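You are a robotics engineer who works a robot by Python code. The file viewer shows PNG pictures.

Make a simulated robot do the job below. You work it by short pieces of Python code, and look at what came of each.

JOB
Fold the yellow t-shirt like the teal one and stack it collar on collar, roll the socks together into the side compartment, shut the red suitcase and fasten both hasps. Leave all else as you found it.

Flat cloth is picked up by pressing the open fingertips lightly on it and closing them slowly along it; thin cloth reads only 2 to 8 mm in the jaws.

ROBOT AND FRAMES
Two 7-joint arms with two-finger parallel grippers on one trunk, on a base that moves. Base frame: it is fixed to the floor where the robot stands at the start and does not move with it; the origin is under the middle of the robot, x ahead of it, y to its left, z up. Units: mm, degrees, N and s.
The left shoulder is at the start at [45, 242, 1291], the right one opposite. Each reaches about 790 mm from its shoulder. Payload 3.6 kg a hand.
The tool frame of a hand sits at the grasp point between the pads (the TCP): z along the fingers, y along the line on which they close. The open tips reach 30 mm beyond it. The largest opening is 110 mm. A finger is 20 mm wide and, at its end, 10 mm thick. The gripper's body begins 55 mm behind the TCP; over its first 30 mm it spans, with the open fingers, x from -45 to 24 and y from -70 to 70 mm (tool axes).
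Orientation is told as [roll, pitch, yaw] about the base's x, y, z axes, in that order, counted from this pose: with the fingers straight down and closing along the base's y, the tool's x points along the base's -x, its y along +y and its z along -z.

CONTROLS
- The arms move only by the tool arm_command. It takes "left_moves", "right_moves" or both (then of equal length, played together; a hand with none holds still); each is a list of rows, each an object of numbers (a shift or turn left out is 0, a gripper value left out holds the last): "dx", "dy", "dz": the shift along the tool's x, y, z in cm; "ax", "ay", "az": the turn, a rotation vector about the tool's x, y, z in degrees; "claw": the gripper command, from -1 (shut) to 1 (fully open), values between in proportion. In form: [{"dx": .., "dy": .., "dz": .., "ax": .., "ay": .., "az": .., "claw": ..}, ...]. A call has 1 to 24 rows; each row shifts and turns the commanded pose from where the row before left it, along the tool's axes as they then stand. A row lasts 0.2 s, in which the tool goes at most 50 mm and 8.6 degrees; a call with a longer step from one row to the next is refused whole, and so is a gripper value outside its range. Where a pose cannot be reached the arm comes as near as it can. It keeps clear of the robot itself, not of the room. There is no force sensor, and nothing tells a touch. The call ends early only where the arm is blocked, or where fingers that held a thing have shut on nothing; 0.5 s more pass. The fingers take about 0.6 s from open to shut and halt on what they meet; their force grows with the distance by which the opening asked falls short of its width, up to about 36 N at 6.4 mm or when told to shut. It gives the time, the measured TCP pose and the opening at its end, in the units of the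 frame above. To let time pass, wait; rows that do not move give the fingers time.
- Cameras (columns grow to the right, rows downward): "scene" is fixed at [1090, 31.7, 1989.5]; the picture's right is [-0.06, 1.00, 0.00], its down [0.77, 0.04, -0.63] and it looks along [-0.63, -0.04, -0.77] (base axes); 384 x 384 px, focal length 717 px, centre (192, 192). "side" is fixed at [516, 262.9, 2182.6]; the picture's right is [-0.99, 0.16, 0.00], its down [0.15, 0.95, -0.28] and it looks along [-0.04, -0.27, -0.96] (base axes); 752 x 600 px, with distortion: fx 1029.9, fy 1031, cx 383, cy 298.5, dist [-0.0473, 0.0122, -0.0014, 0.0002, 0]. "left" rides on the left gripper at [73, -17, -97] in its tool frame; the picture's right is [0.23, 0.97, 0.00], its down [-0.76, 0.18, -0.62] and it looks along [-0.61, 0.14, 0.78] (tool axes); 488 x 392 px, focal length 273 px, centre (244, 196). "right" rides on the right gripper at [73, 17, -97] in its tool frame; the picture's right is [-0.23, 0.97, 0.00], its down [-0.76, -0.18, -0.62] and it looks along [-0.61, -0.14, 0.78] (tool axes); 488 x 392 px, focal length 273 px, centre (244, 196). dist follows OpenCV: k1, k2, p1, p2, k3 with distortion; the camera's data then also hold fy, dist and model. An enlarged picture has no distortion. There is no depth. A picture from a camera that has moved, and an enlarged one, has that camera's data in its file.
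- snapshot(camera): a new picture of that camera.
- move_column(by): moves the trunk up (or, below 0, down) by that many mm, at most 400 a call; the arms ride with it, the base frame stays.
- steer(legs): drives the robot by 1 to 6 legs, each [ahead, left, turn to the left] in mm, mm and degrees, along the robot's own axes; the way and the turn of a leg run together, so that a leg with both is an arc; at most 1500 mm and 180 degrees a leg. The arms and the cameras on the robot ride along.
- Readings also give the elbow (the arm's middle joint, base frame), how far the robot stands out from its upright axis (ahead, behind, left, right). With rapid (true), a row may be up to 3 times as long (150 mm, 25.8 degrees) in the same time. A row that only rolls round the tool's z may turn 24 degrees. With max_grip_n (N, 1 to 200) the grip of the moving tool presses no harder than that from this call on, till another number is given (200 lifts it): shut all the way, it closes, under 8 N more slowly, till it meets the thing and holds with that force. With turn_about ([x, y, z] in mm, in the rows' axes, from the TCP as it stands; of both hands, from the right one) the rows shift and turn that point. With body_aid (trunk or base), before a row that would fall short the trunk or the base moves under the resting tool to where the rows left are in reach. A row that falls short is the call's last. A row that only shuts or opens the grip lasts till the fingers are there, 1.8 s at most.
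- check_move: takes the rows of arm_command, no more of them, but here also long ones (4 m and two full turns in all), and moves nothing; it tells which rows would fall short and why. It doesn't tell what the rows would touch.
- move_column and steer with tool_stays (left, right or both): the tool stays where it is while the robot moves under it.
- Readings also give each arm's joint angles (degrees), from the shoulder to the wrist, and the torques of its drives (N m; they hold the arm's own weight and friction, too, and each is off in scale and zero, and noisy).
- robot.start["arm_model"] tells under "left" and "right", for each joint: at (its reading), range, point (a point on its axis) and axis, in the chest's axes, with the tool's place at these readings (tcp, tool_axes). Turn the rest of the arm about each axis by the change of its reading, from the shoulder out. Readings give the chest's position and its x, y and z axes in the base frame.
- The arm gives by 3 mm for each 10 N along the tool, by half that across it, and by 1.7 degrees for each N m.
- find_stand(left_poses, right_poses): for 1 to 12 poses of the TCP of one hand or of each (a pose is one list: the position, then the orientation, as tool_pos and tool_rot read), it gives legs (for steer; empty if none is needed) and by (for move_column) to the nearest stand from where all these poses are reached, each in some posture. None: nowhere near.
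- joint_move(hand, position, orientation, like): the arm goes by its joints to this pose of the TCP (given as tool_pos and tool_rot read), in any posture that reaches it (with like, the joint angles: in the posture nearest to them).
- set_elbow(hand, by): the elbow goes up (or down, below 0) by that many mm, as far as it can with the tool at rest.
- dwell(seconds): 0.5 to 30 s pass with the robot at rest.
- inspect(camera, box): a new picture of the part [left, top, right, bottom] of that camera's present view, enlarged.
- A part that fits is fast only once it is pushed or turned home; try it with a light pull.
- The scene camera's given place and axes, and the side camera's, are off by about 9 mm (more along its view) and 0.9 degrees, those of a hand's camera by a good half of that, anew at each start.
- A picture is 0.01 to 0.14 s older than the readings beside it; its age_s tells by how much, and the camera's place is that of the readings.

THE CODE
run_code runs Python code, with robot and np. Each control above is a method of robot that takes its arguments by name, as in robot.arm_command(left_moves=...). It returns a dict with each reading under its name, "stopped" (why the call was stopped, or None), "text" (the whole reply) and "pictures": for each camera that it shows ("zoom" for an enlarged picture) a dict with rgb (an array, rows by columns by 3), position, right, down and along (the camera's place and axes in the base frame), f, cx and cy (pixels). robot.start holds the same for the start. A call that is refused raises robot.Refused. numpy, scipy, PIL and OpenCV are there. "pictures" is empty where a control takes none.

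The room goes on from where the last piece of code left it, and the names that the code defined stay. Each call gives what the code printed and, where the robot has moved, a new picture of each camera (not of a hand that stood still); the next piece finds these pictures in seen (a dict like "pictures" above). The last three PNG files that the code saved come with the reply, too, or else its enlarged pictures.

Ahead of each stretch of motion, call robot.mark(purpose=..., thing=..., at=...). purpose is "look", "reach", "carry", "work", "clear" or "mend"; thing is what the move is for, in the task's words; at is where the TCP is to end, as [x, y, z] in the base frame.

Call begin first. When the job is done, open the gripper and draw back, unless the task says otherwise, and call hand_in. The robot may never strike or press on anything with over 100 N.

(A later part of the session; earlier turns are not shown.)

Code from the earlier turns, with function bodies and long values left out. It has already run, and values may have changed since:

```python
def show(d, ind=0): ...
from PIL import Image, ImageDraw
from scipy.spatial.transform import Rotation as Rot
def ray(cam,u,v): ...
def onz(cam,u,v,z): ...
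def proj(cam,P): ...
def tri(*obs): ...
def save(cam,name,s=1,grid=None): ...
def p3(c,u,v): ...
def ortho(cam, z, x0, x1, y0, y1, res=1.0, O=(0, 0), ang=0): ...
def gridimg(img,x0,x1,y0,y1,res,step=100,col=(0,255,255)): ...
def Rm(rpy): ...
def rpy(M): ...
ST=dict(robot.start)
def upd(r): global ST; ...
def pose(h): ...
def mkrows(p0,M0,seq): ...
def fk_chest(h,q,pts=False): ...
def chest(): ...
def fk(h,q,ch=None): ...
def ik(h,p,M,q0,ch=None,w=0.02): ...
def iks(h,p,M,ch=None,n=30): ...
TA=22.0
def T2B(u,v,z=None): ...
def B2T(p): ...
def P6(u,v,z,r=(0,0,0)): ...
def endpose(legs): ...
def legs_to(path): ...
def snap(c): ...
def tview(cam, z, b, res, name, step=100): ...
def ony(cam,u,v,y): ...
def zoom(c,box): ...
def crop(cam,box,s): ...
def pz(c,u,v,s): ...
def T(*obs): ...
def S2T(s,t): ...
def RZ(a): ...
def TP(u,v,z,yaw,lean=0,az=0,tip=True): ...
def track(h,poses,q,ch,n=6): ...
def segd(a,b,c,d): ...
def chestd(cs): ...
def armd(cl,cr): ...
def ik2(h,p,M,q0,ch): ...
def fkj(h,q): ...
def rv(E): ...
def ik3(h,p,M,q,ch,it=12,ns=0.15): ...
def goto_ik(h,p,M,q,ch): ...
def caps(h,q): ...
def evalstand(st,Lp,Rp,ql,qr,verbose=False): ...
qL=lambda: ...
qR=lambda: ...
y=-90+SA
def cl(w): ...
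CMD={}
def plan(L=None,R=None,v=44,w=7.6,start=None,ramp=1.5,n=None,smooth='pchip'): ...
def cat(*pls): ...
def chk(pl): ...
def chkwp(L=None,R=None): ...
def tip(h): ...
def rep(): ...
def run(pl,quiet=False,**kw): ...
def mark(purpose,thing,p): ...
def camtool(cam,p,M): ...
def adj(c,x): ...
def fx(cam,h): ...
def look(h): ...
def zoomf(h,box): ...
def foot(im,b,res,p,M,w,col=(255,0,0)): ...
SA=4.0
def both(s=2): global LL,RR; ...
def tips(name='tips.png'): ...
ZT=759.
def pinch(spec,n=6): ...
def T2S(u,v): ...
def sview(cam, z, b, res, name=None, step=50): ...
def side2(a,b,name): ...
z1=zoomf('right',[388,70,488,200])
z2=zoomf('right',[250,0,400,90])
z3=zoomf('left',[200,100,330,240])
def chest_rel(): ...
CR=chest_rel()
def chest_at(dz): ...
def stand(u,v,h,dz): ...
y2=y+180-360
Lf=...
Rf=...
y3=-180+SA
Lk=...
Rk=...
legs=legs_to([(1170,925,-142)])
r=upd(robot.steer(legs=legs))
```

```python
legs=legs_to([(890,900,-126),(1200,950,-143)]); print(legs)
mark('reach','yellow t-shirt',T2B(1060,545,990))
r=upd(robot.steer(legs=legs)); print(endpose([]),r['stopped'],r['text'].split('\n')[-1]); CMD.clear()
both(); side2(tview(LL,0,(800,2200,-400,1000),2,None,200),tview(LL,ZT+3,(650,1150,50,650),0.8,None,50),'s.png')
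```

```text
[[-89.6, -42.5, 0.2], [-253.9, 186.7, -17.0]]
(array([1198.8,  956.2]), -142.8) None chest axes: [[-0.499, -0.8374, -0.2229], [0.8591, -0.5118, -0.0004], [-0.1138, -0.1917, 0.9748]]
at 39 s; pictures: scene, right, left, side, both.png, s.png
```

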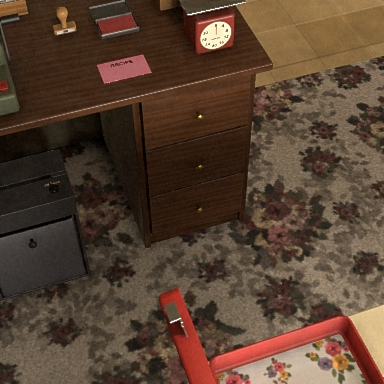

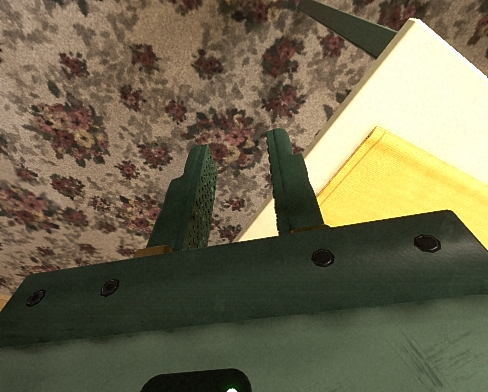

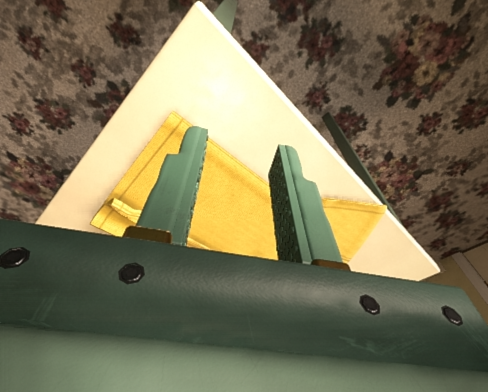

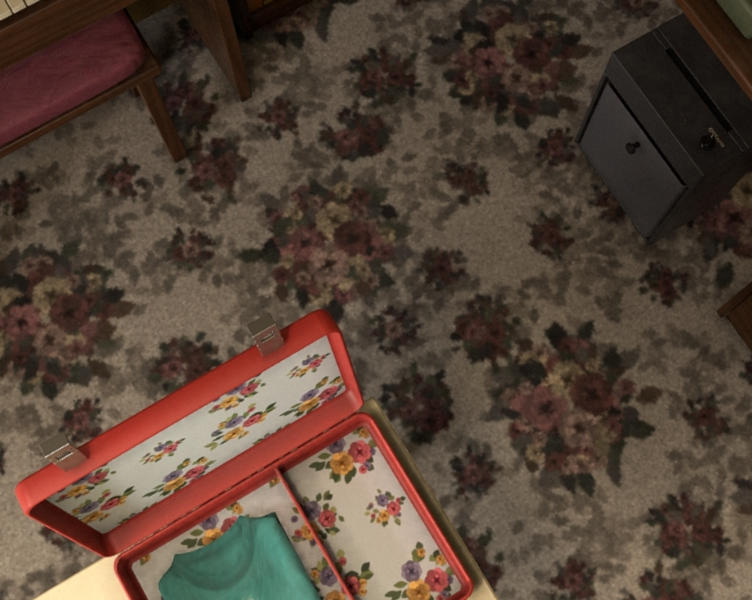

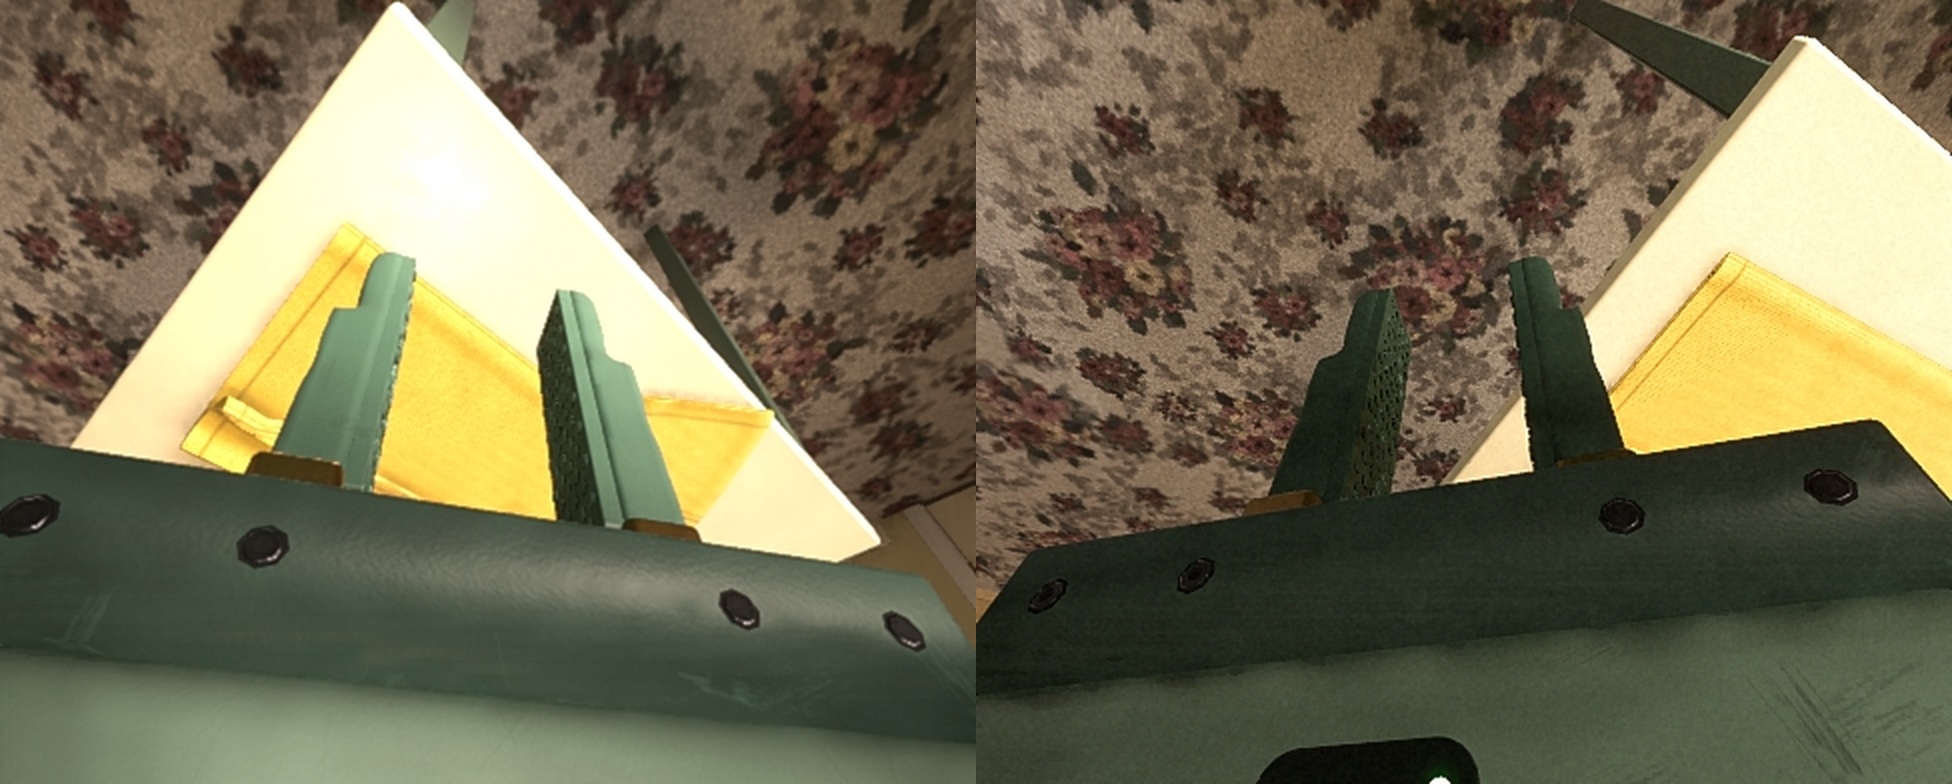

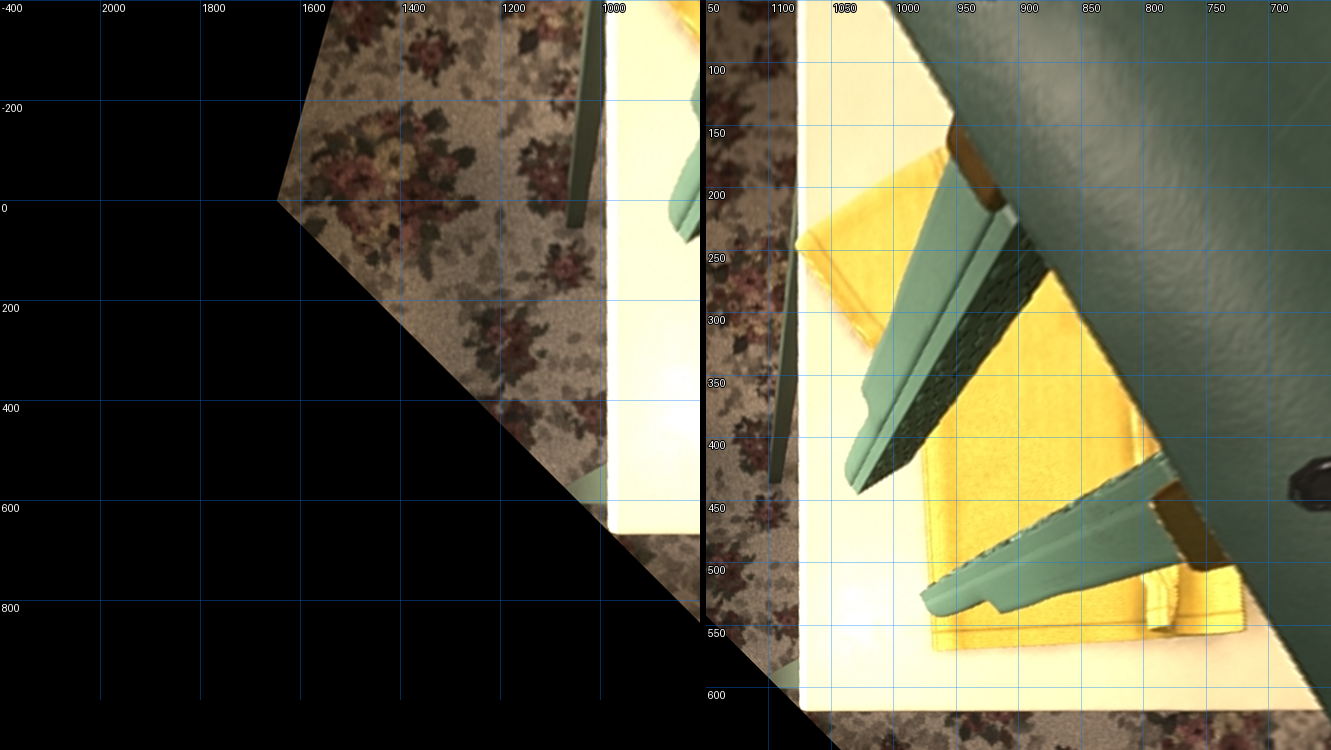

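```python
legs=legs_to([(1410,690,-168),(1332,310,-182)]); print(legs)
mark('reach','yellow t-shirt',T2B(965,85,990))
r=upd(robot.steer(legs=legs)); print(endpose([]),r['stopped'],r['text'].split('\n')[-1]); CMD.clear(); rep()
both(); side2(sview(LL,ZT+3,(-150,300,-50,480),0.6),sview(RR,ZT+3,(-150,300,-50,480),0.6),'s.png')
```

```text
[[-81.8, 332.7, -25.2], [111.1, 372.7, -14.0]]
(array([1331.5,  317. ]), -182.1) None chest axes: [[-0.9158, -0.3342, -0.2228], [0.3428, -0.9394, 0.0005], [-0.2095, -0.0759, 0.9749]]
left tip [972.3  88.2 960.6] rot [  0.1   0.5 173.1] w 34.7 q [ 108   64  -78  139  148 -124  114] err None
right tip [1016.4  324.6  958.9] rot [  -0.1   -0.4 -177.1] w 30.3 q [  99    8  -73  123 -134  135 -119] err None
at 44 s; pictures: scene, right, left, side, both.png, s.png
```

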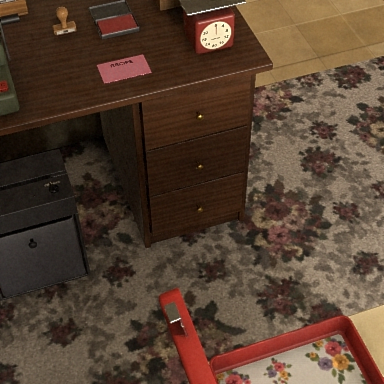

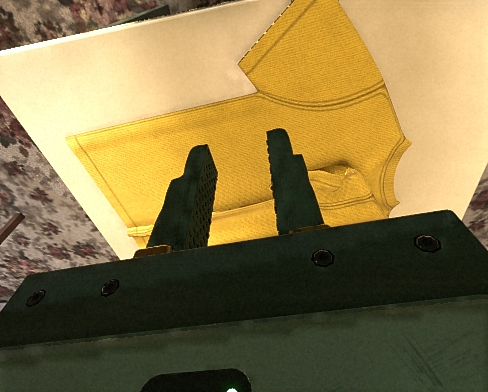

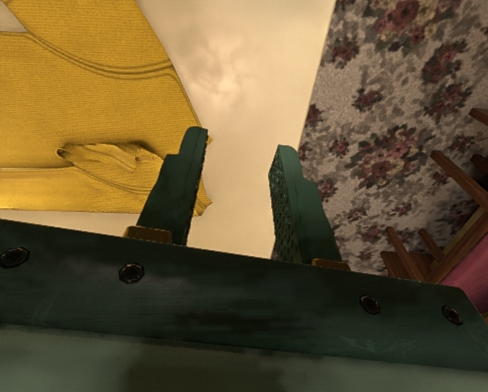

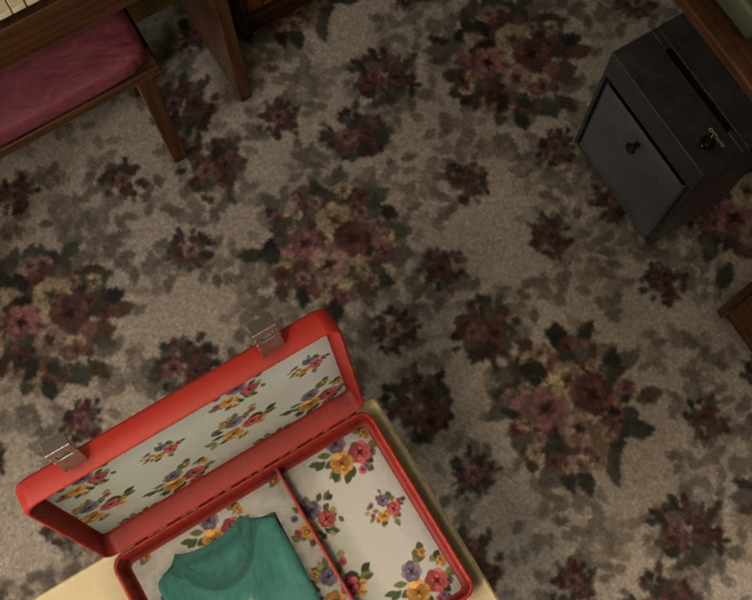

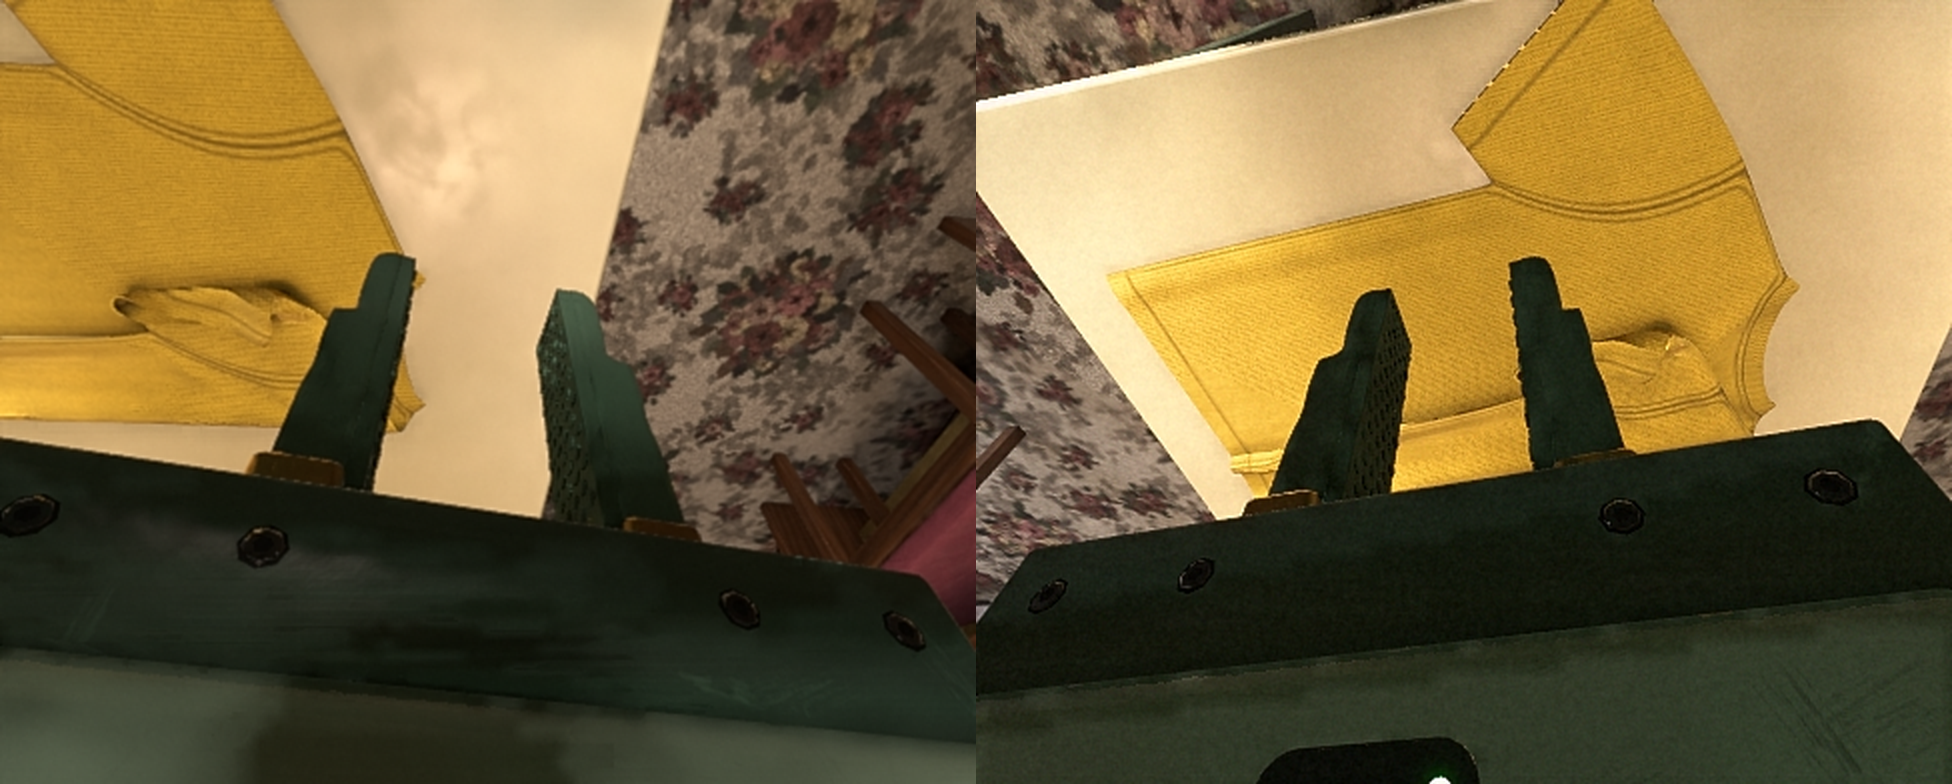

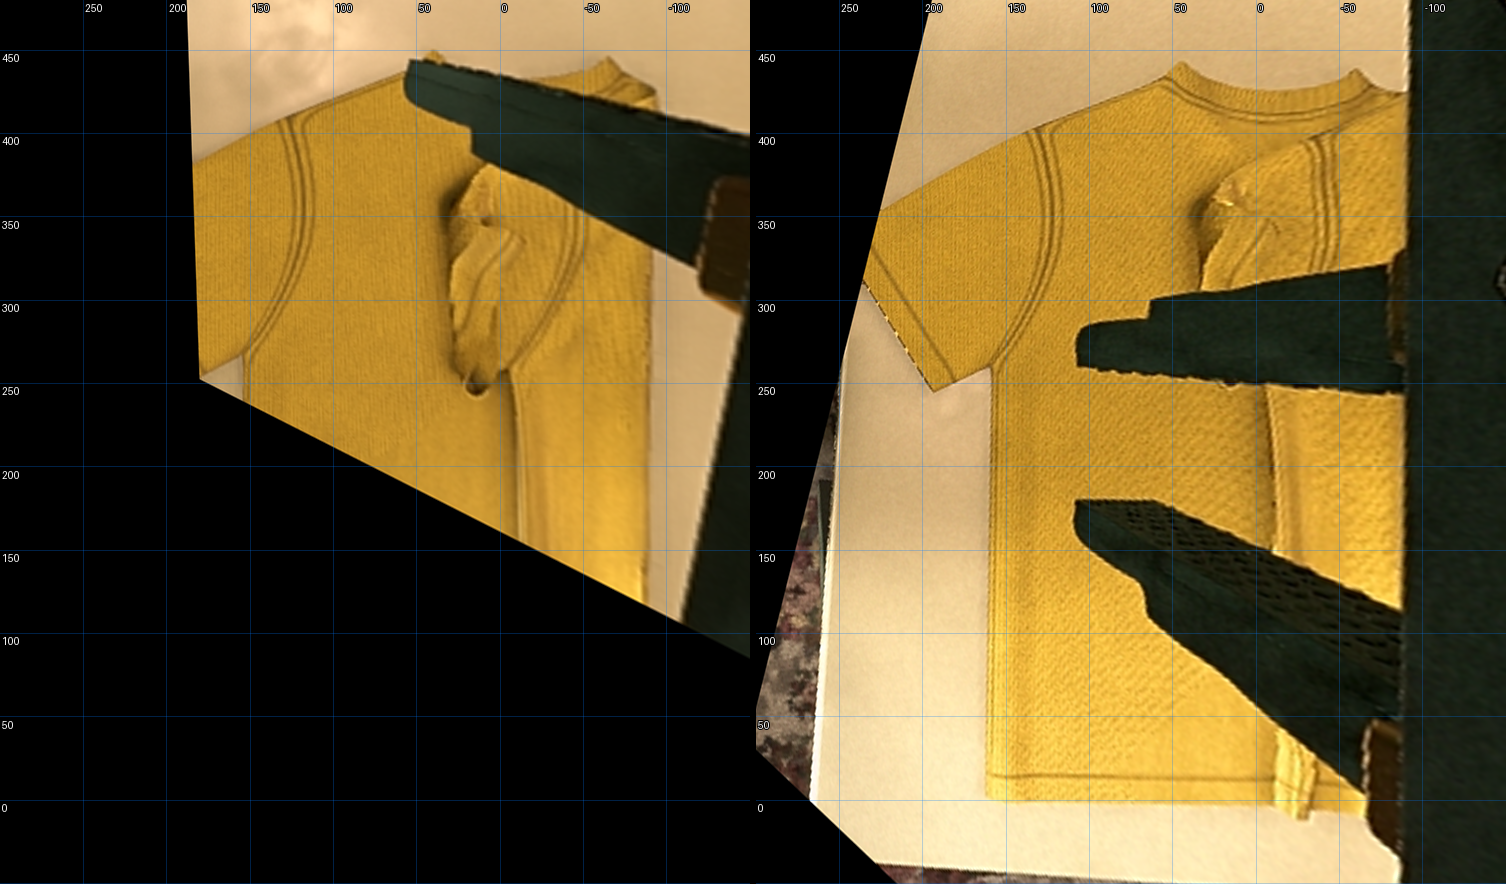

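```python
yL=127; yR=94
Lp=[(*TP(*S2T(175,345),ZT+110,yL+20),30),(*TP(*S2T(203,300),ZT+30,yL),27)]
Rp=[(*TP(*S2T(150,80),ZT+110,yR+35),28),(*TP(*S2T(146,28),ZT+30,yR),27)]
Lf=[TP(*S2T(195,305),ZT,yL),TP(*S2T(150,305),ZT+45,yL-12,5,180),TP(*S2T(75,305),ZT+78,yL-33,18,170),TP(*S2T(10,305),ZT+60,yL-52,32,160),TP(*S2T(-30,305),ZT+20,yL-66,42,151),TP(*S2T(-65,285),ZT+9,yL-66,5,151)]
Rf=[TP(*S2T(135,28),ZT,yR),TP(*S2T(115,28),ZT+22,yR,5,184),TP(*S2T(80,28),ZT+38,yR,18,184),TP(*S2T(48,28),ZT+32,yR,32,184),TP(*S2T(28,28),ZT+16,yR,42,184),TP(*S2T(-10,28),ZT+6,yR,5,184)]
chkwp(Lp+Lf,Rp+Rf)
pl=plan(Lp,Rp); t=chk(pl)
if 'every row' in t:
    mark('reach','yellow t-shirt',Lp[-1][0]); r=run(pl); both()
def footS(im,b,res,p,M,w,col=(255,0,0)):
    d=ImageDraw.Draw(im)
    for sg in (-1,1):
        pts=[T2S(*B2T(p+M@np.array([x,sg*yy,30]))[:2]) for x,yy in ((10,w/2),(-10,w/2),(-10,w/2+10),(10,w/2+10),(10,w/2))]
        d.line([((b[1]-q[0])/res,(b[3]-q[1])/res) for q in pts],fill=col,width=2)
    return im
b1=(130,290,220,380); b2=(70,230,-50,110)
side2(footS(sview(LL,ZT+3,b1,0.25,None,20),b1,0.25,*pose('left'),27),footS(sview(RR,ZT+3,b2,0.25,None,20),b2,0.25,*pose('right'),27),'s.png')
```

```text
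left hand would fall short: row 7, 8 (row 7: the arm is stretched; short by 24.0 mm and 7.0 degrees; another posture of the arm reaches the last pose; with body_aid the robot looks for a place from which the rows are in reach)
14 rows: every row is in reach
!! None ["left joints allow a turn about the tool's z of: [280.0, -20.0]", "right joints allow a turn about the tool's z of: [240.0, -140.0]"]
left tip [1029.6  277.1  789.2] rot [ -0.2   0.1 127.2] w 28.6 q [  77   22  -90  132  108 -123  100] err [-0.1 -1.   0.2]
right tip [954.5 544.1 789.8] rot [-0.1  0.  94.2] w 27.4 q [  66   54  -70  130 -152  118  -64] err [ 0.7 -1.   0.8]
at 47 s; pictures: scene, right, left, side, both.png, s.png
```

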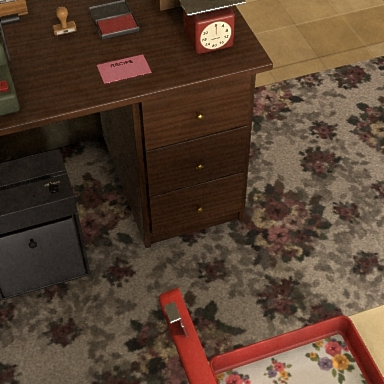

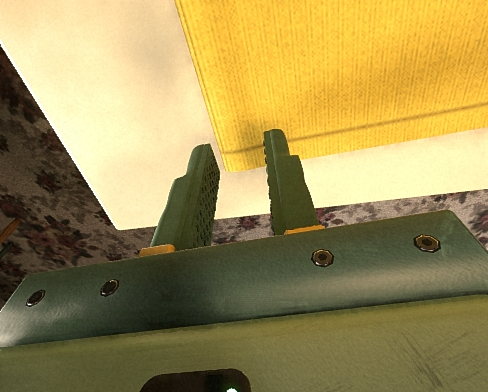

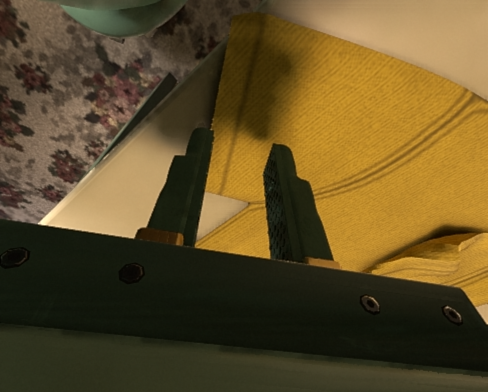

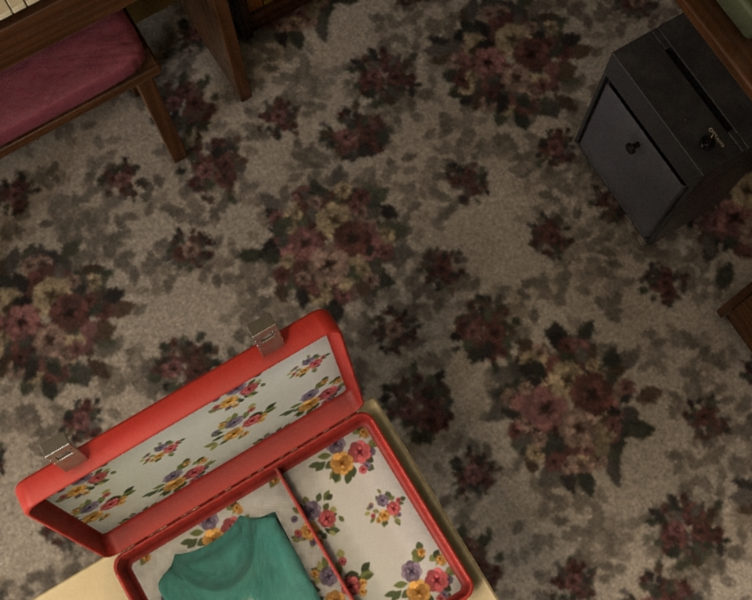

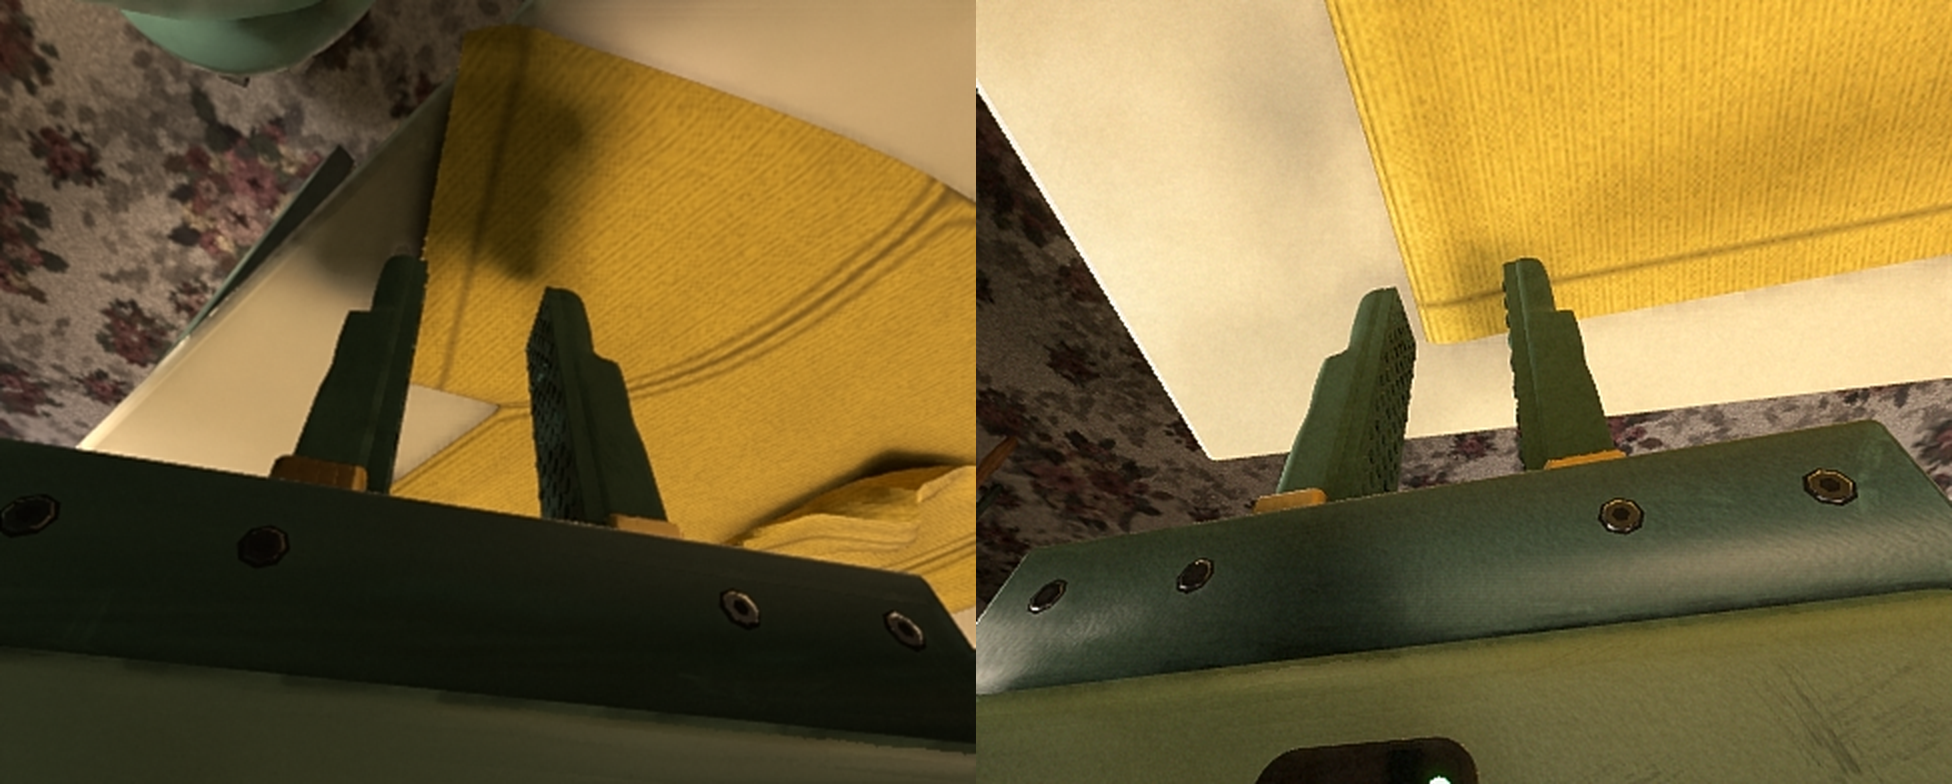

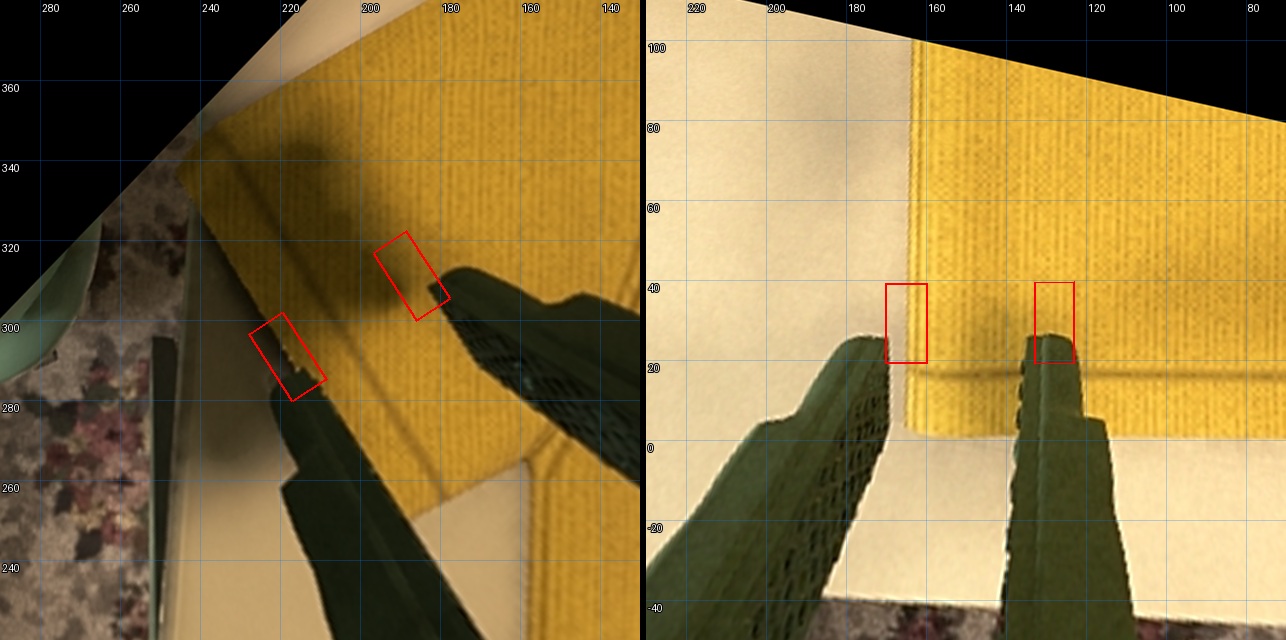

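```python
a=TP(*S2T(201.5,302),757.5,yL); b=TP(*S2T(146,28),757.5,yR)
pl=plan([TP(*S2T(201.5,302),768,yL),a],[TP(*S2T(146,28),768,yR),b],v=[20,8]); mark('reach','yellow t-shirt',a[0]); r=run(pl)
e=[pose(h)[0][2]-CMD[h][0][2] for h in ('left','right')]; print(e)
if min(e)>1.2 and max(e)<6:
    pl=pinch({'left':(28,12),'right':(27,11.5)},n=5); mark('work','yellow t-shirt',pl['end']['left'][0]); r=run(pl)
tips()
for ln in (42,36,30,25):
    Lf=[TP(*S2T(150,306),ZT+42,yL-12,4,180),TP(*S2T(78,307),ZT+78,yL-33,ln*.4,170),TP(*S2T(12,308),ZT+60,yL-52,ln*.75,160),TP(*S2T(-27,308),ZT+22,yL-66,ln,151)]
    Rf=[TP(*S2T(117,28),ZT+21,yR,5,184),TP(*S2T(84,28),ZT+38,yR,18,184),TP(*S2T(56,28),ZT+32,yR,32,184),TP(*S2T(36,28),ZT+16,yR,42,184)]
    pl=plan(Lf,Rf,v=24,w=6.5,start=CMD,smooth='cubic'); print(ln,end=' '); t=chk(pl)
    if 'every row' in t: break
```

```text
!! None ["left joints allow a turn about the tool's z of: [280.0, -80.0]", "right joints allow a turn about the tool's z of: [240.0, -150.0]"]
left tip [1028.7  275.2  760.4] rot [  0.1  -0.3 126.6] w 25.8 q [  71   23  -90  130  101 -123   96] err [ 0.5 -0.5  2.9]
right tip [953.8 545.4 760.5] rot [ 0.4 -0.1 93.9] w 27.4 q [  62   53  -71  128 -155  113  -63] err [-0.1  0.   3. ]
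[np.float64(2.8999999999999773), np.float64(3.0)]
!! None ["left joints allow a turn about the tool's z of: [280.0, -80.0]", "right joints allow a turn about the tool's z of: [240.0, -140.0]"]
left tip [1019.5  268.3  760.7] rot [ -0.1  -0.4 126.8] w 5.4 q [  71   25  -89  130  101 -122   93] err [ 0.7 -0.2  3.2]
right tip [943.6 544.7 760.7] rot [ 0.4  0.1 94. ] w 3.6 q [  63   52  -71  126 -154  113  -64] err [1.  0.7 3.2]
42 15 rows: left hand would fall short: row 14, 15 (row 14: joint 6 at its end (1 is at the shoulder); short by 11.0 mm and 3.0 degrees; the last pose is in reach with the trunk moved by -150.0 mm; with body_aid the robot looks for a place from which the rows are in reach)
36 14 rows: every row is in reach
at 50 s; pictures: scene, right, left, side, tips.png
```

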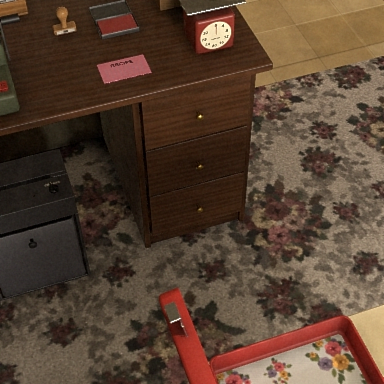

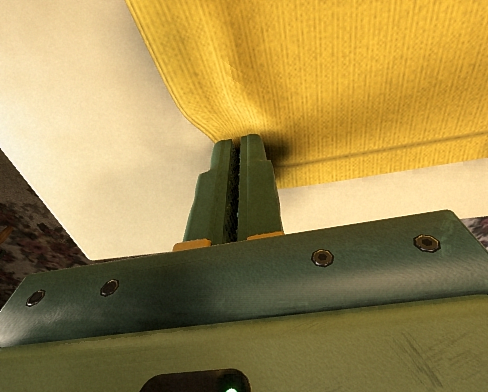

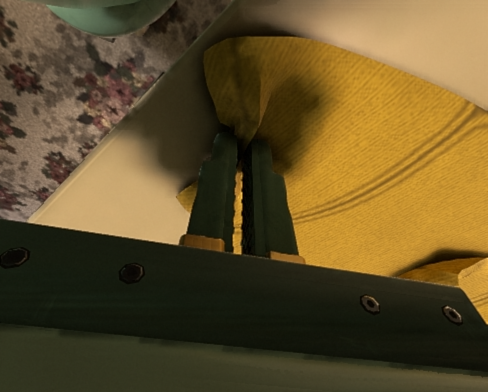

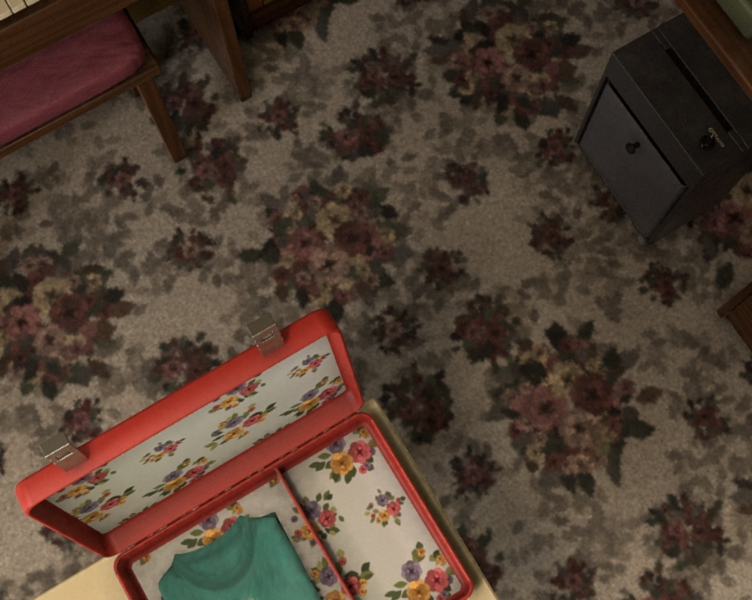

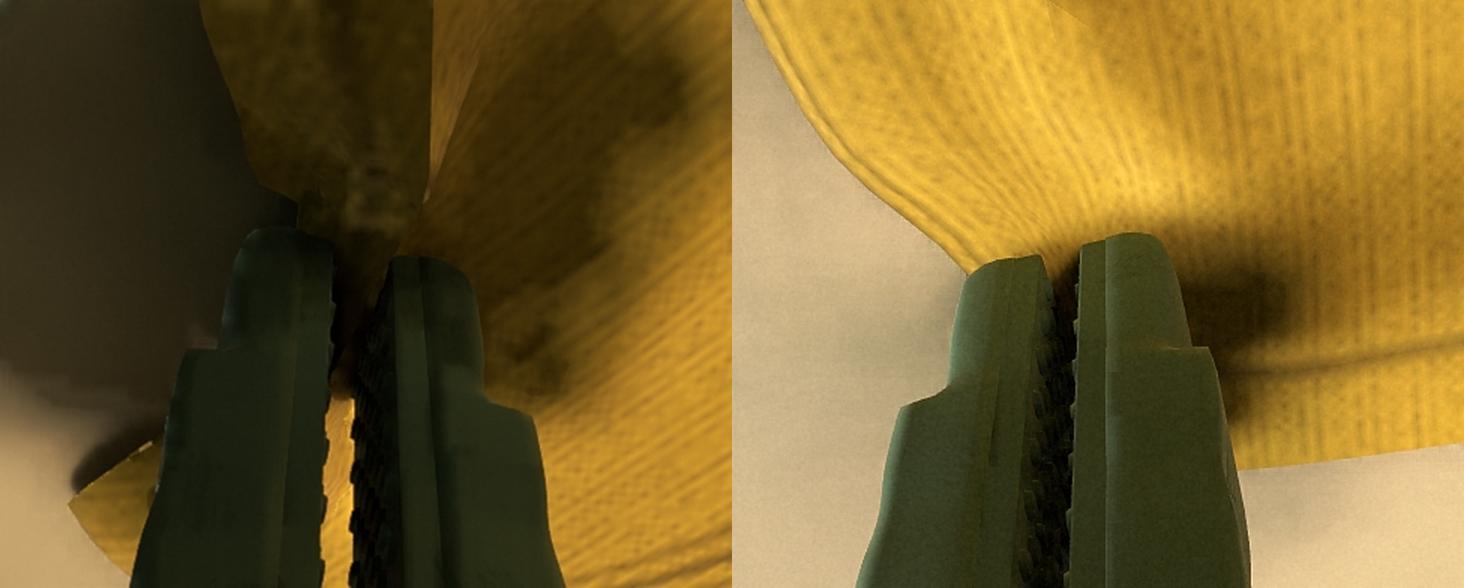

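```python
mark('work','yellow t-shirt',Lf[-1][0]); r=run(pl); both()
side2(sview(LL,ZT+5,(-200,200,-50,500),0.6),sview(RR,ZT+5,(-200,200,-50,500),0.6),'s.png')
```

```text
!! None ["left joints allow a turn about the tool's z of: [150.0, -200.0]", "right joints allow a turn about the tool's z of: [300.0, -50.0]"]
left tip [802.3 254.2 783.5] rot [-35.3   0.5  61.2] w 3.2 q [  86  -14  -78   14  134 -151  -25] err [1.4 0.9 2.7]
right tip [844.2 538.5 775.5] rot [-41.6  -0.2  93.9] w 3.1 q [  88   18  -97   49 -131  142 -119] err [-0.4  0.8  0.6]
at 53 s; pictures: scene, right, left, side, both.png, s.png
```

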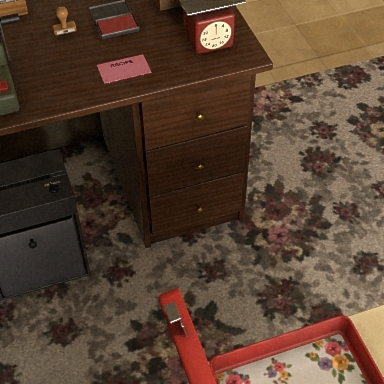

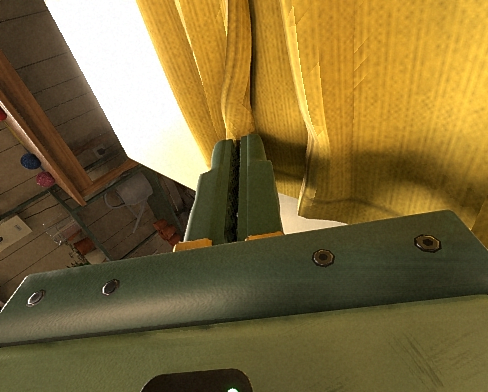

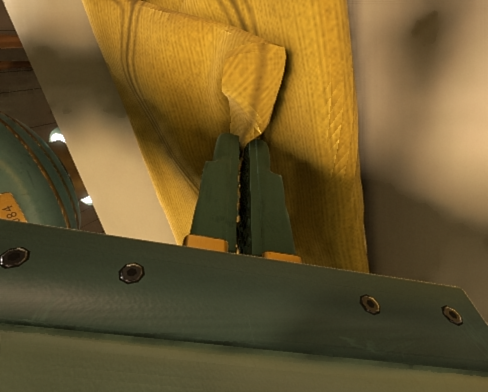

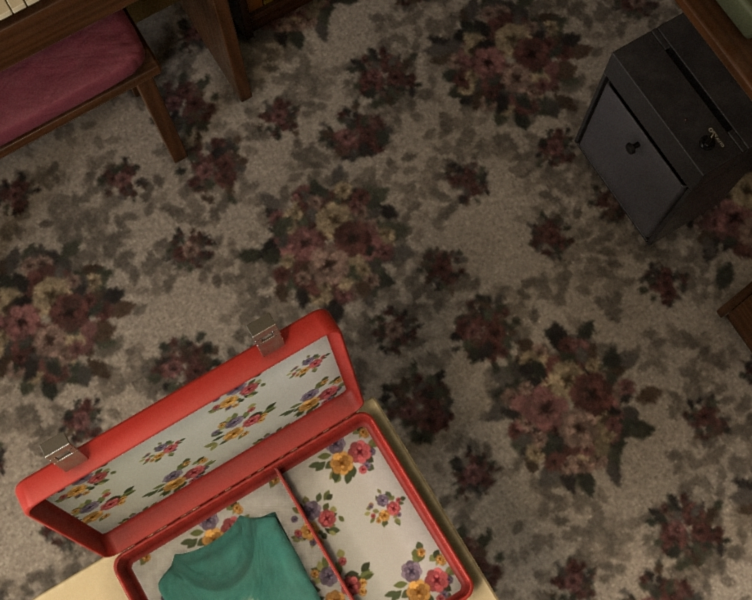

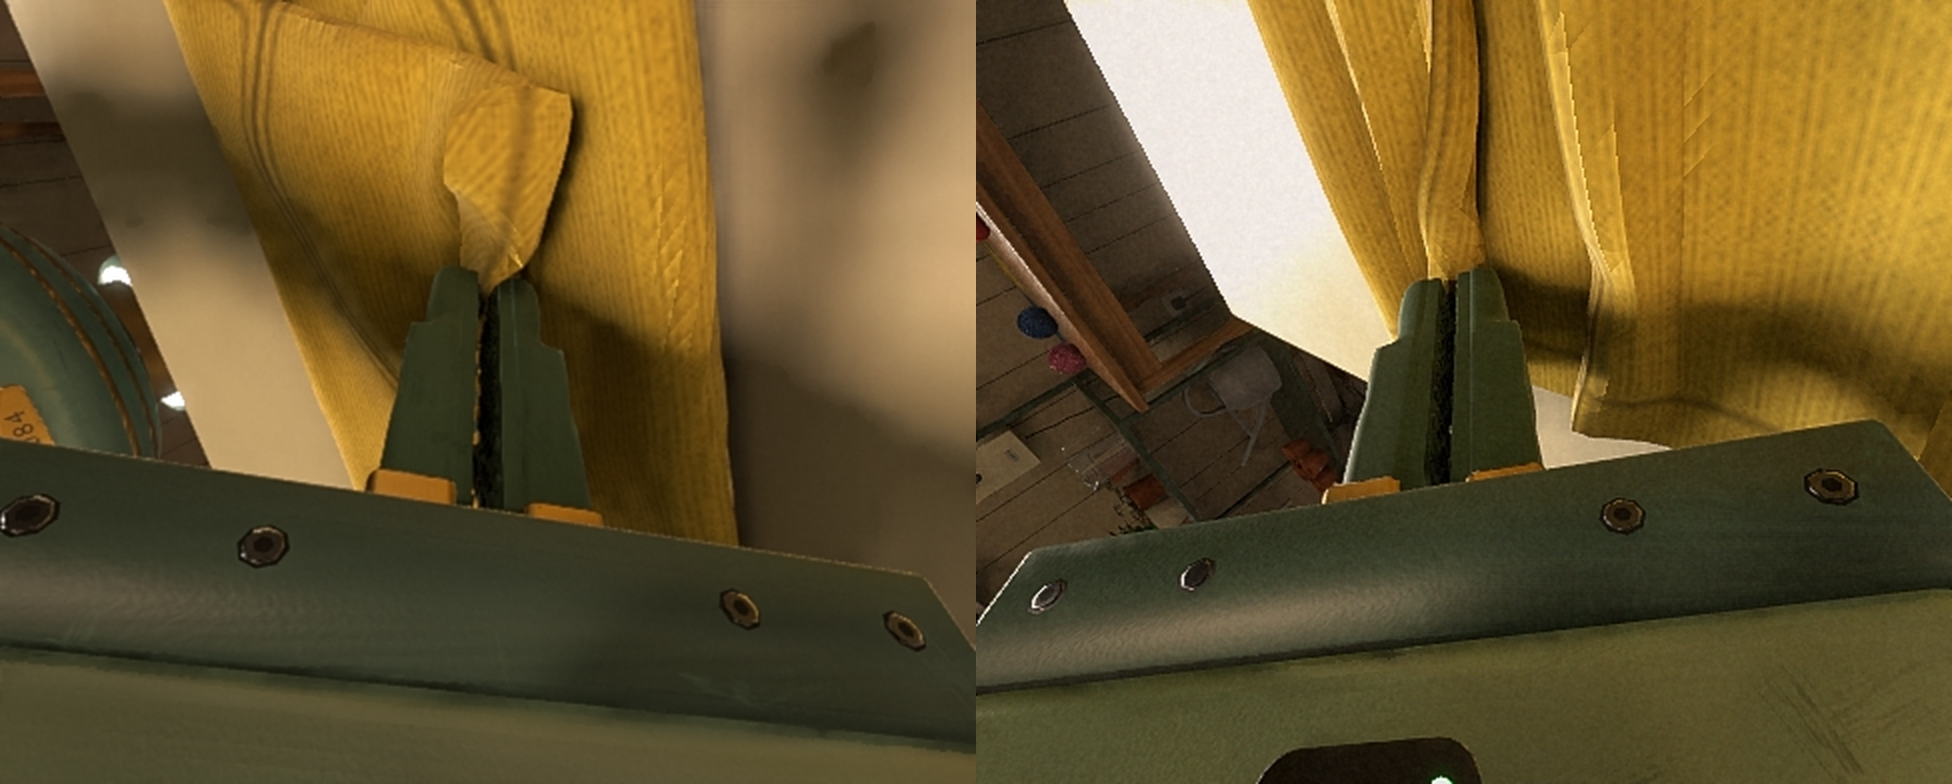

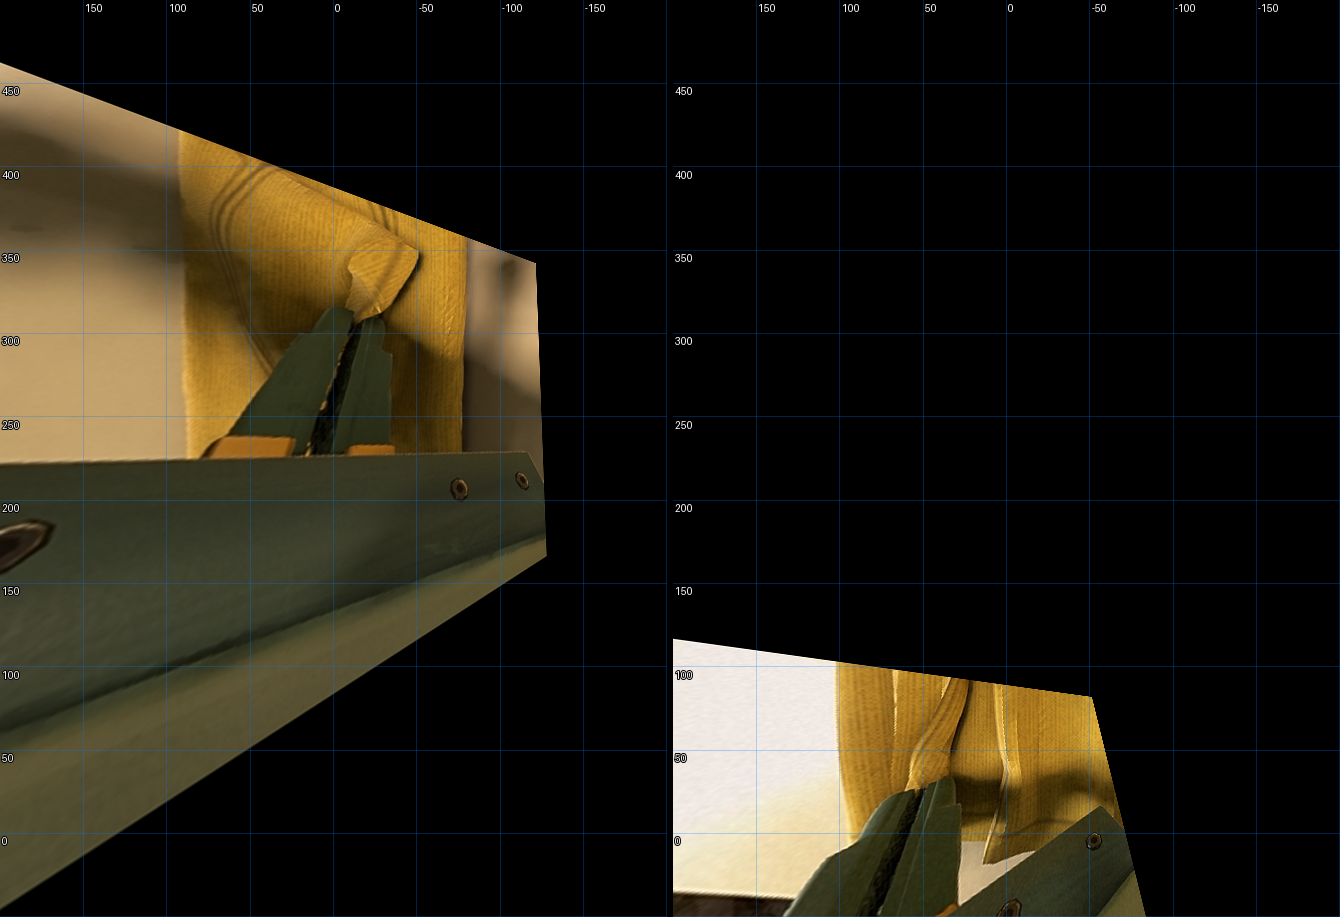

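```python
yl2=yL-66
Lp=[(*TP(*S2T(-31,306),ZT+17,yl2,27,151),0),(*TP(*S2T(-40,301),ZT+15,yl2,18,151),20),(*TP(*S2T(-70,284),ZT+10,yl2,3,151),20),(*TP(*S2T(-80,278),ZT+24,yl2,0,151),24),(*TP(*S2T(-90,340),ZT+150,yl2-35),28)]
Rp=[(*TP(*S2T(24,28),ZT+13,yR,32,184),0),(*TP(*S2T(15,28),ZT+12,yR,22,184),18),(*TP(*S2T(-14,28),ZT+9,yR,6,184),18),(*TP(*S2T(-22,30),ZT+24,yR,3,184),22),(*TP(*S2T(50,130),ZT+170,yR+40),28)]
pl=plan(Lp,Rp,v=[10,8,14,20,44],w=7,start=CMD); t=chk(pl)
if 'every row' in t:
    mark('clear','yellow t-shirt',Lp[-1][0]); r=run(pl); both()
    side2(sview(LL,ZT+7,(-200,200,-50,500),0.6),sview(RR,ZT+7,(-200,200,-50,500),0.6),'s.png')
```

```text
14 rows: every row is in reach
!! None ["left joints allow a turn about the tool's z of: [140.0, -260.0]", "right joints allow a turn about the tool's z of: [290.0, -80.0]"]
left tip [742.9 217.  911.9] rot [ 0.3  0.4 26. ] w 26.4 q [  89   20  -62   79  125 -139  -46] err [2.8 0.5 2.9]
right tip [865.1 437.8 928.8] rot [ -0.1  -0.4 134.1] w 26.4 q [  99   30  -77  108 -135  127 -103] err [-0.5  0.7 -0.2]
at 57 s; pictures: scene, right, left, side, both.png, s.png
```

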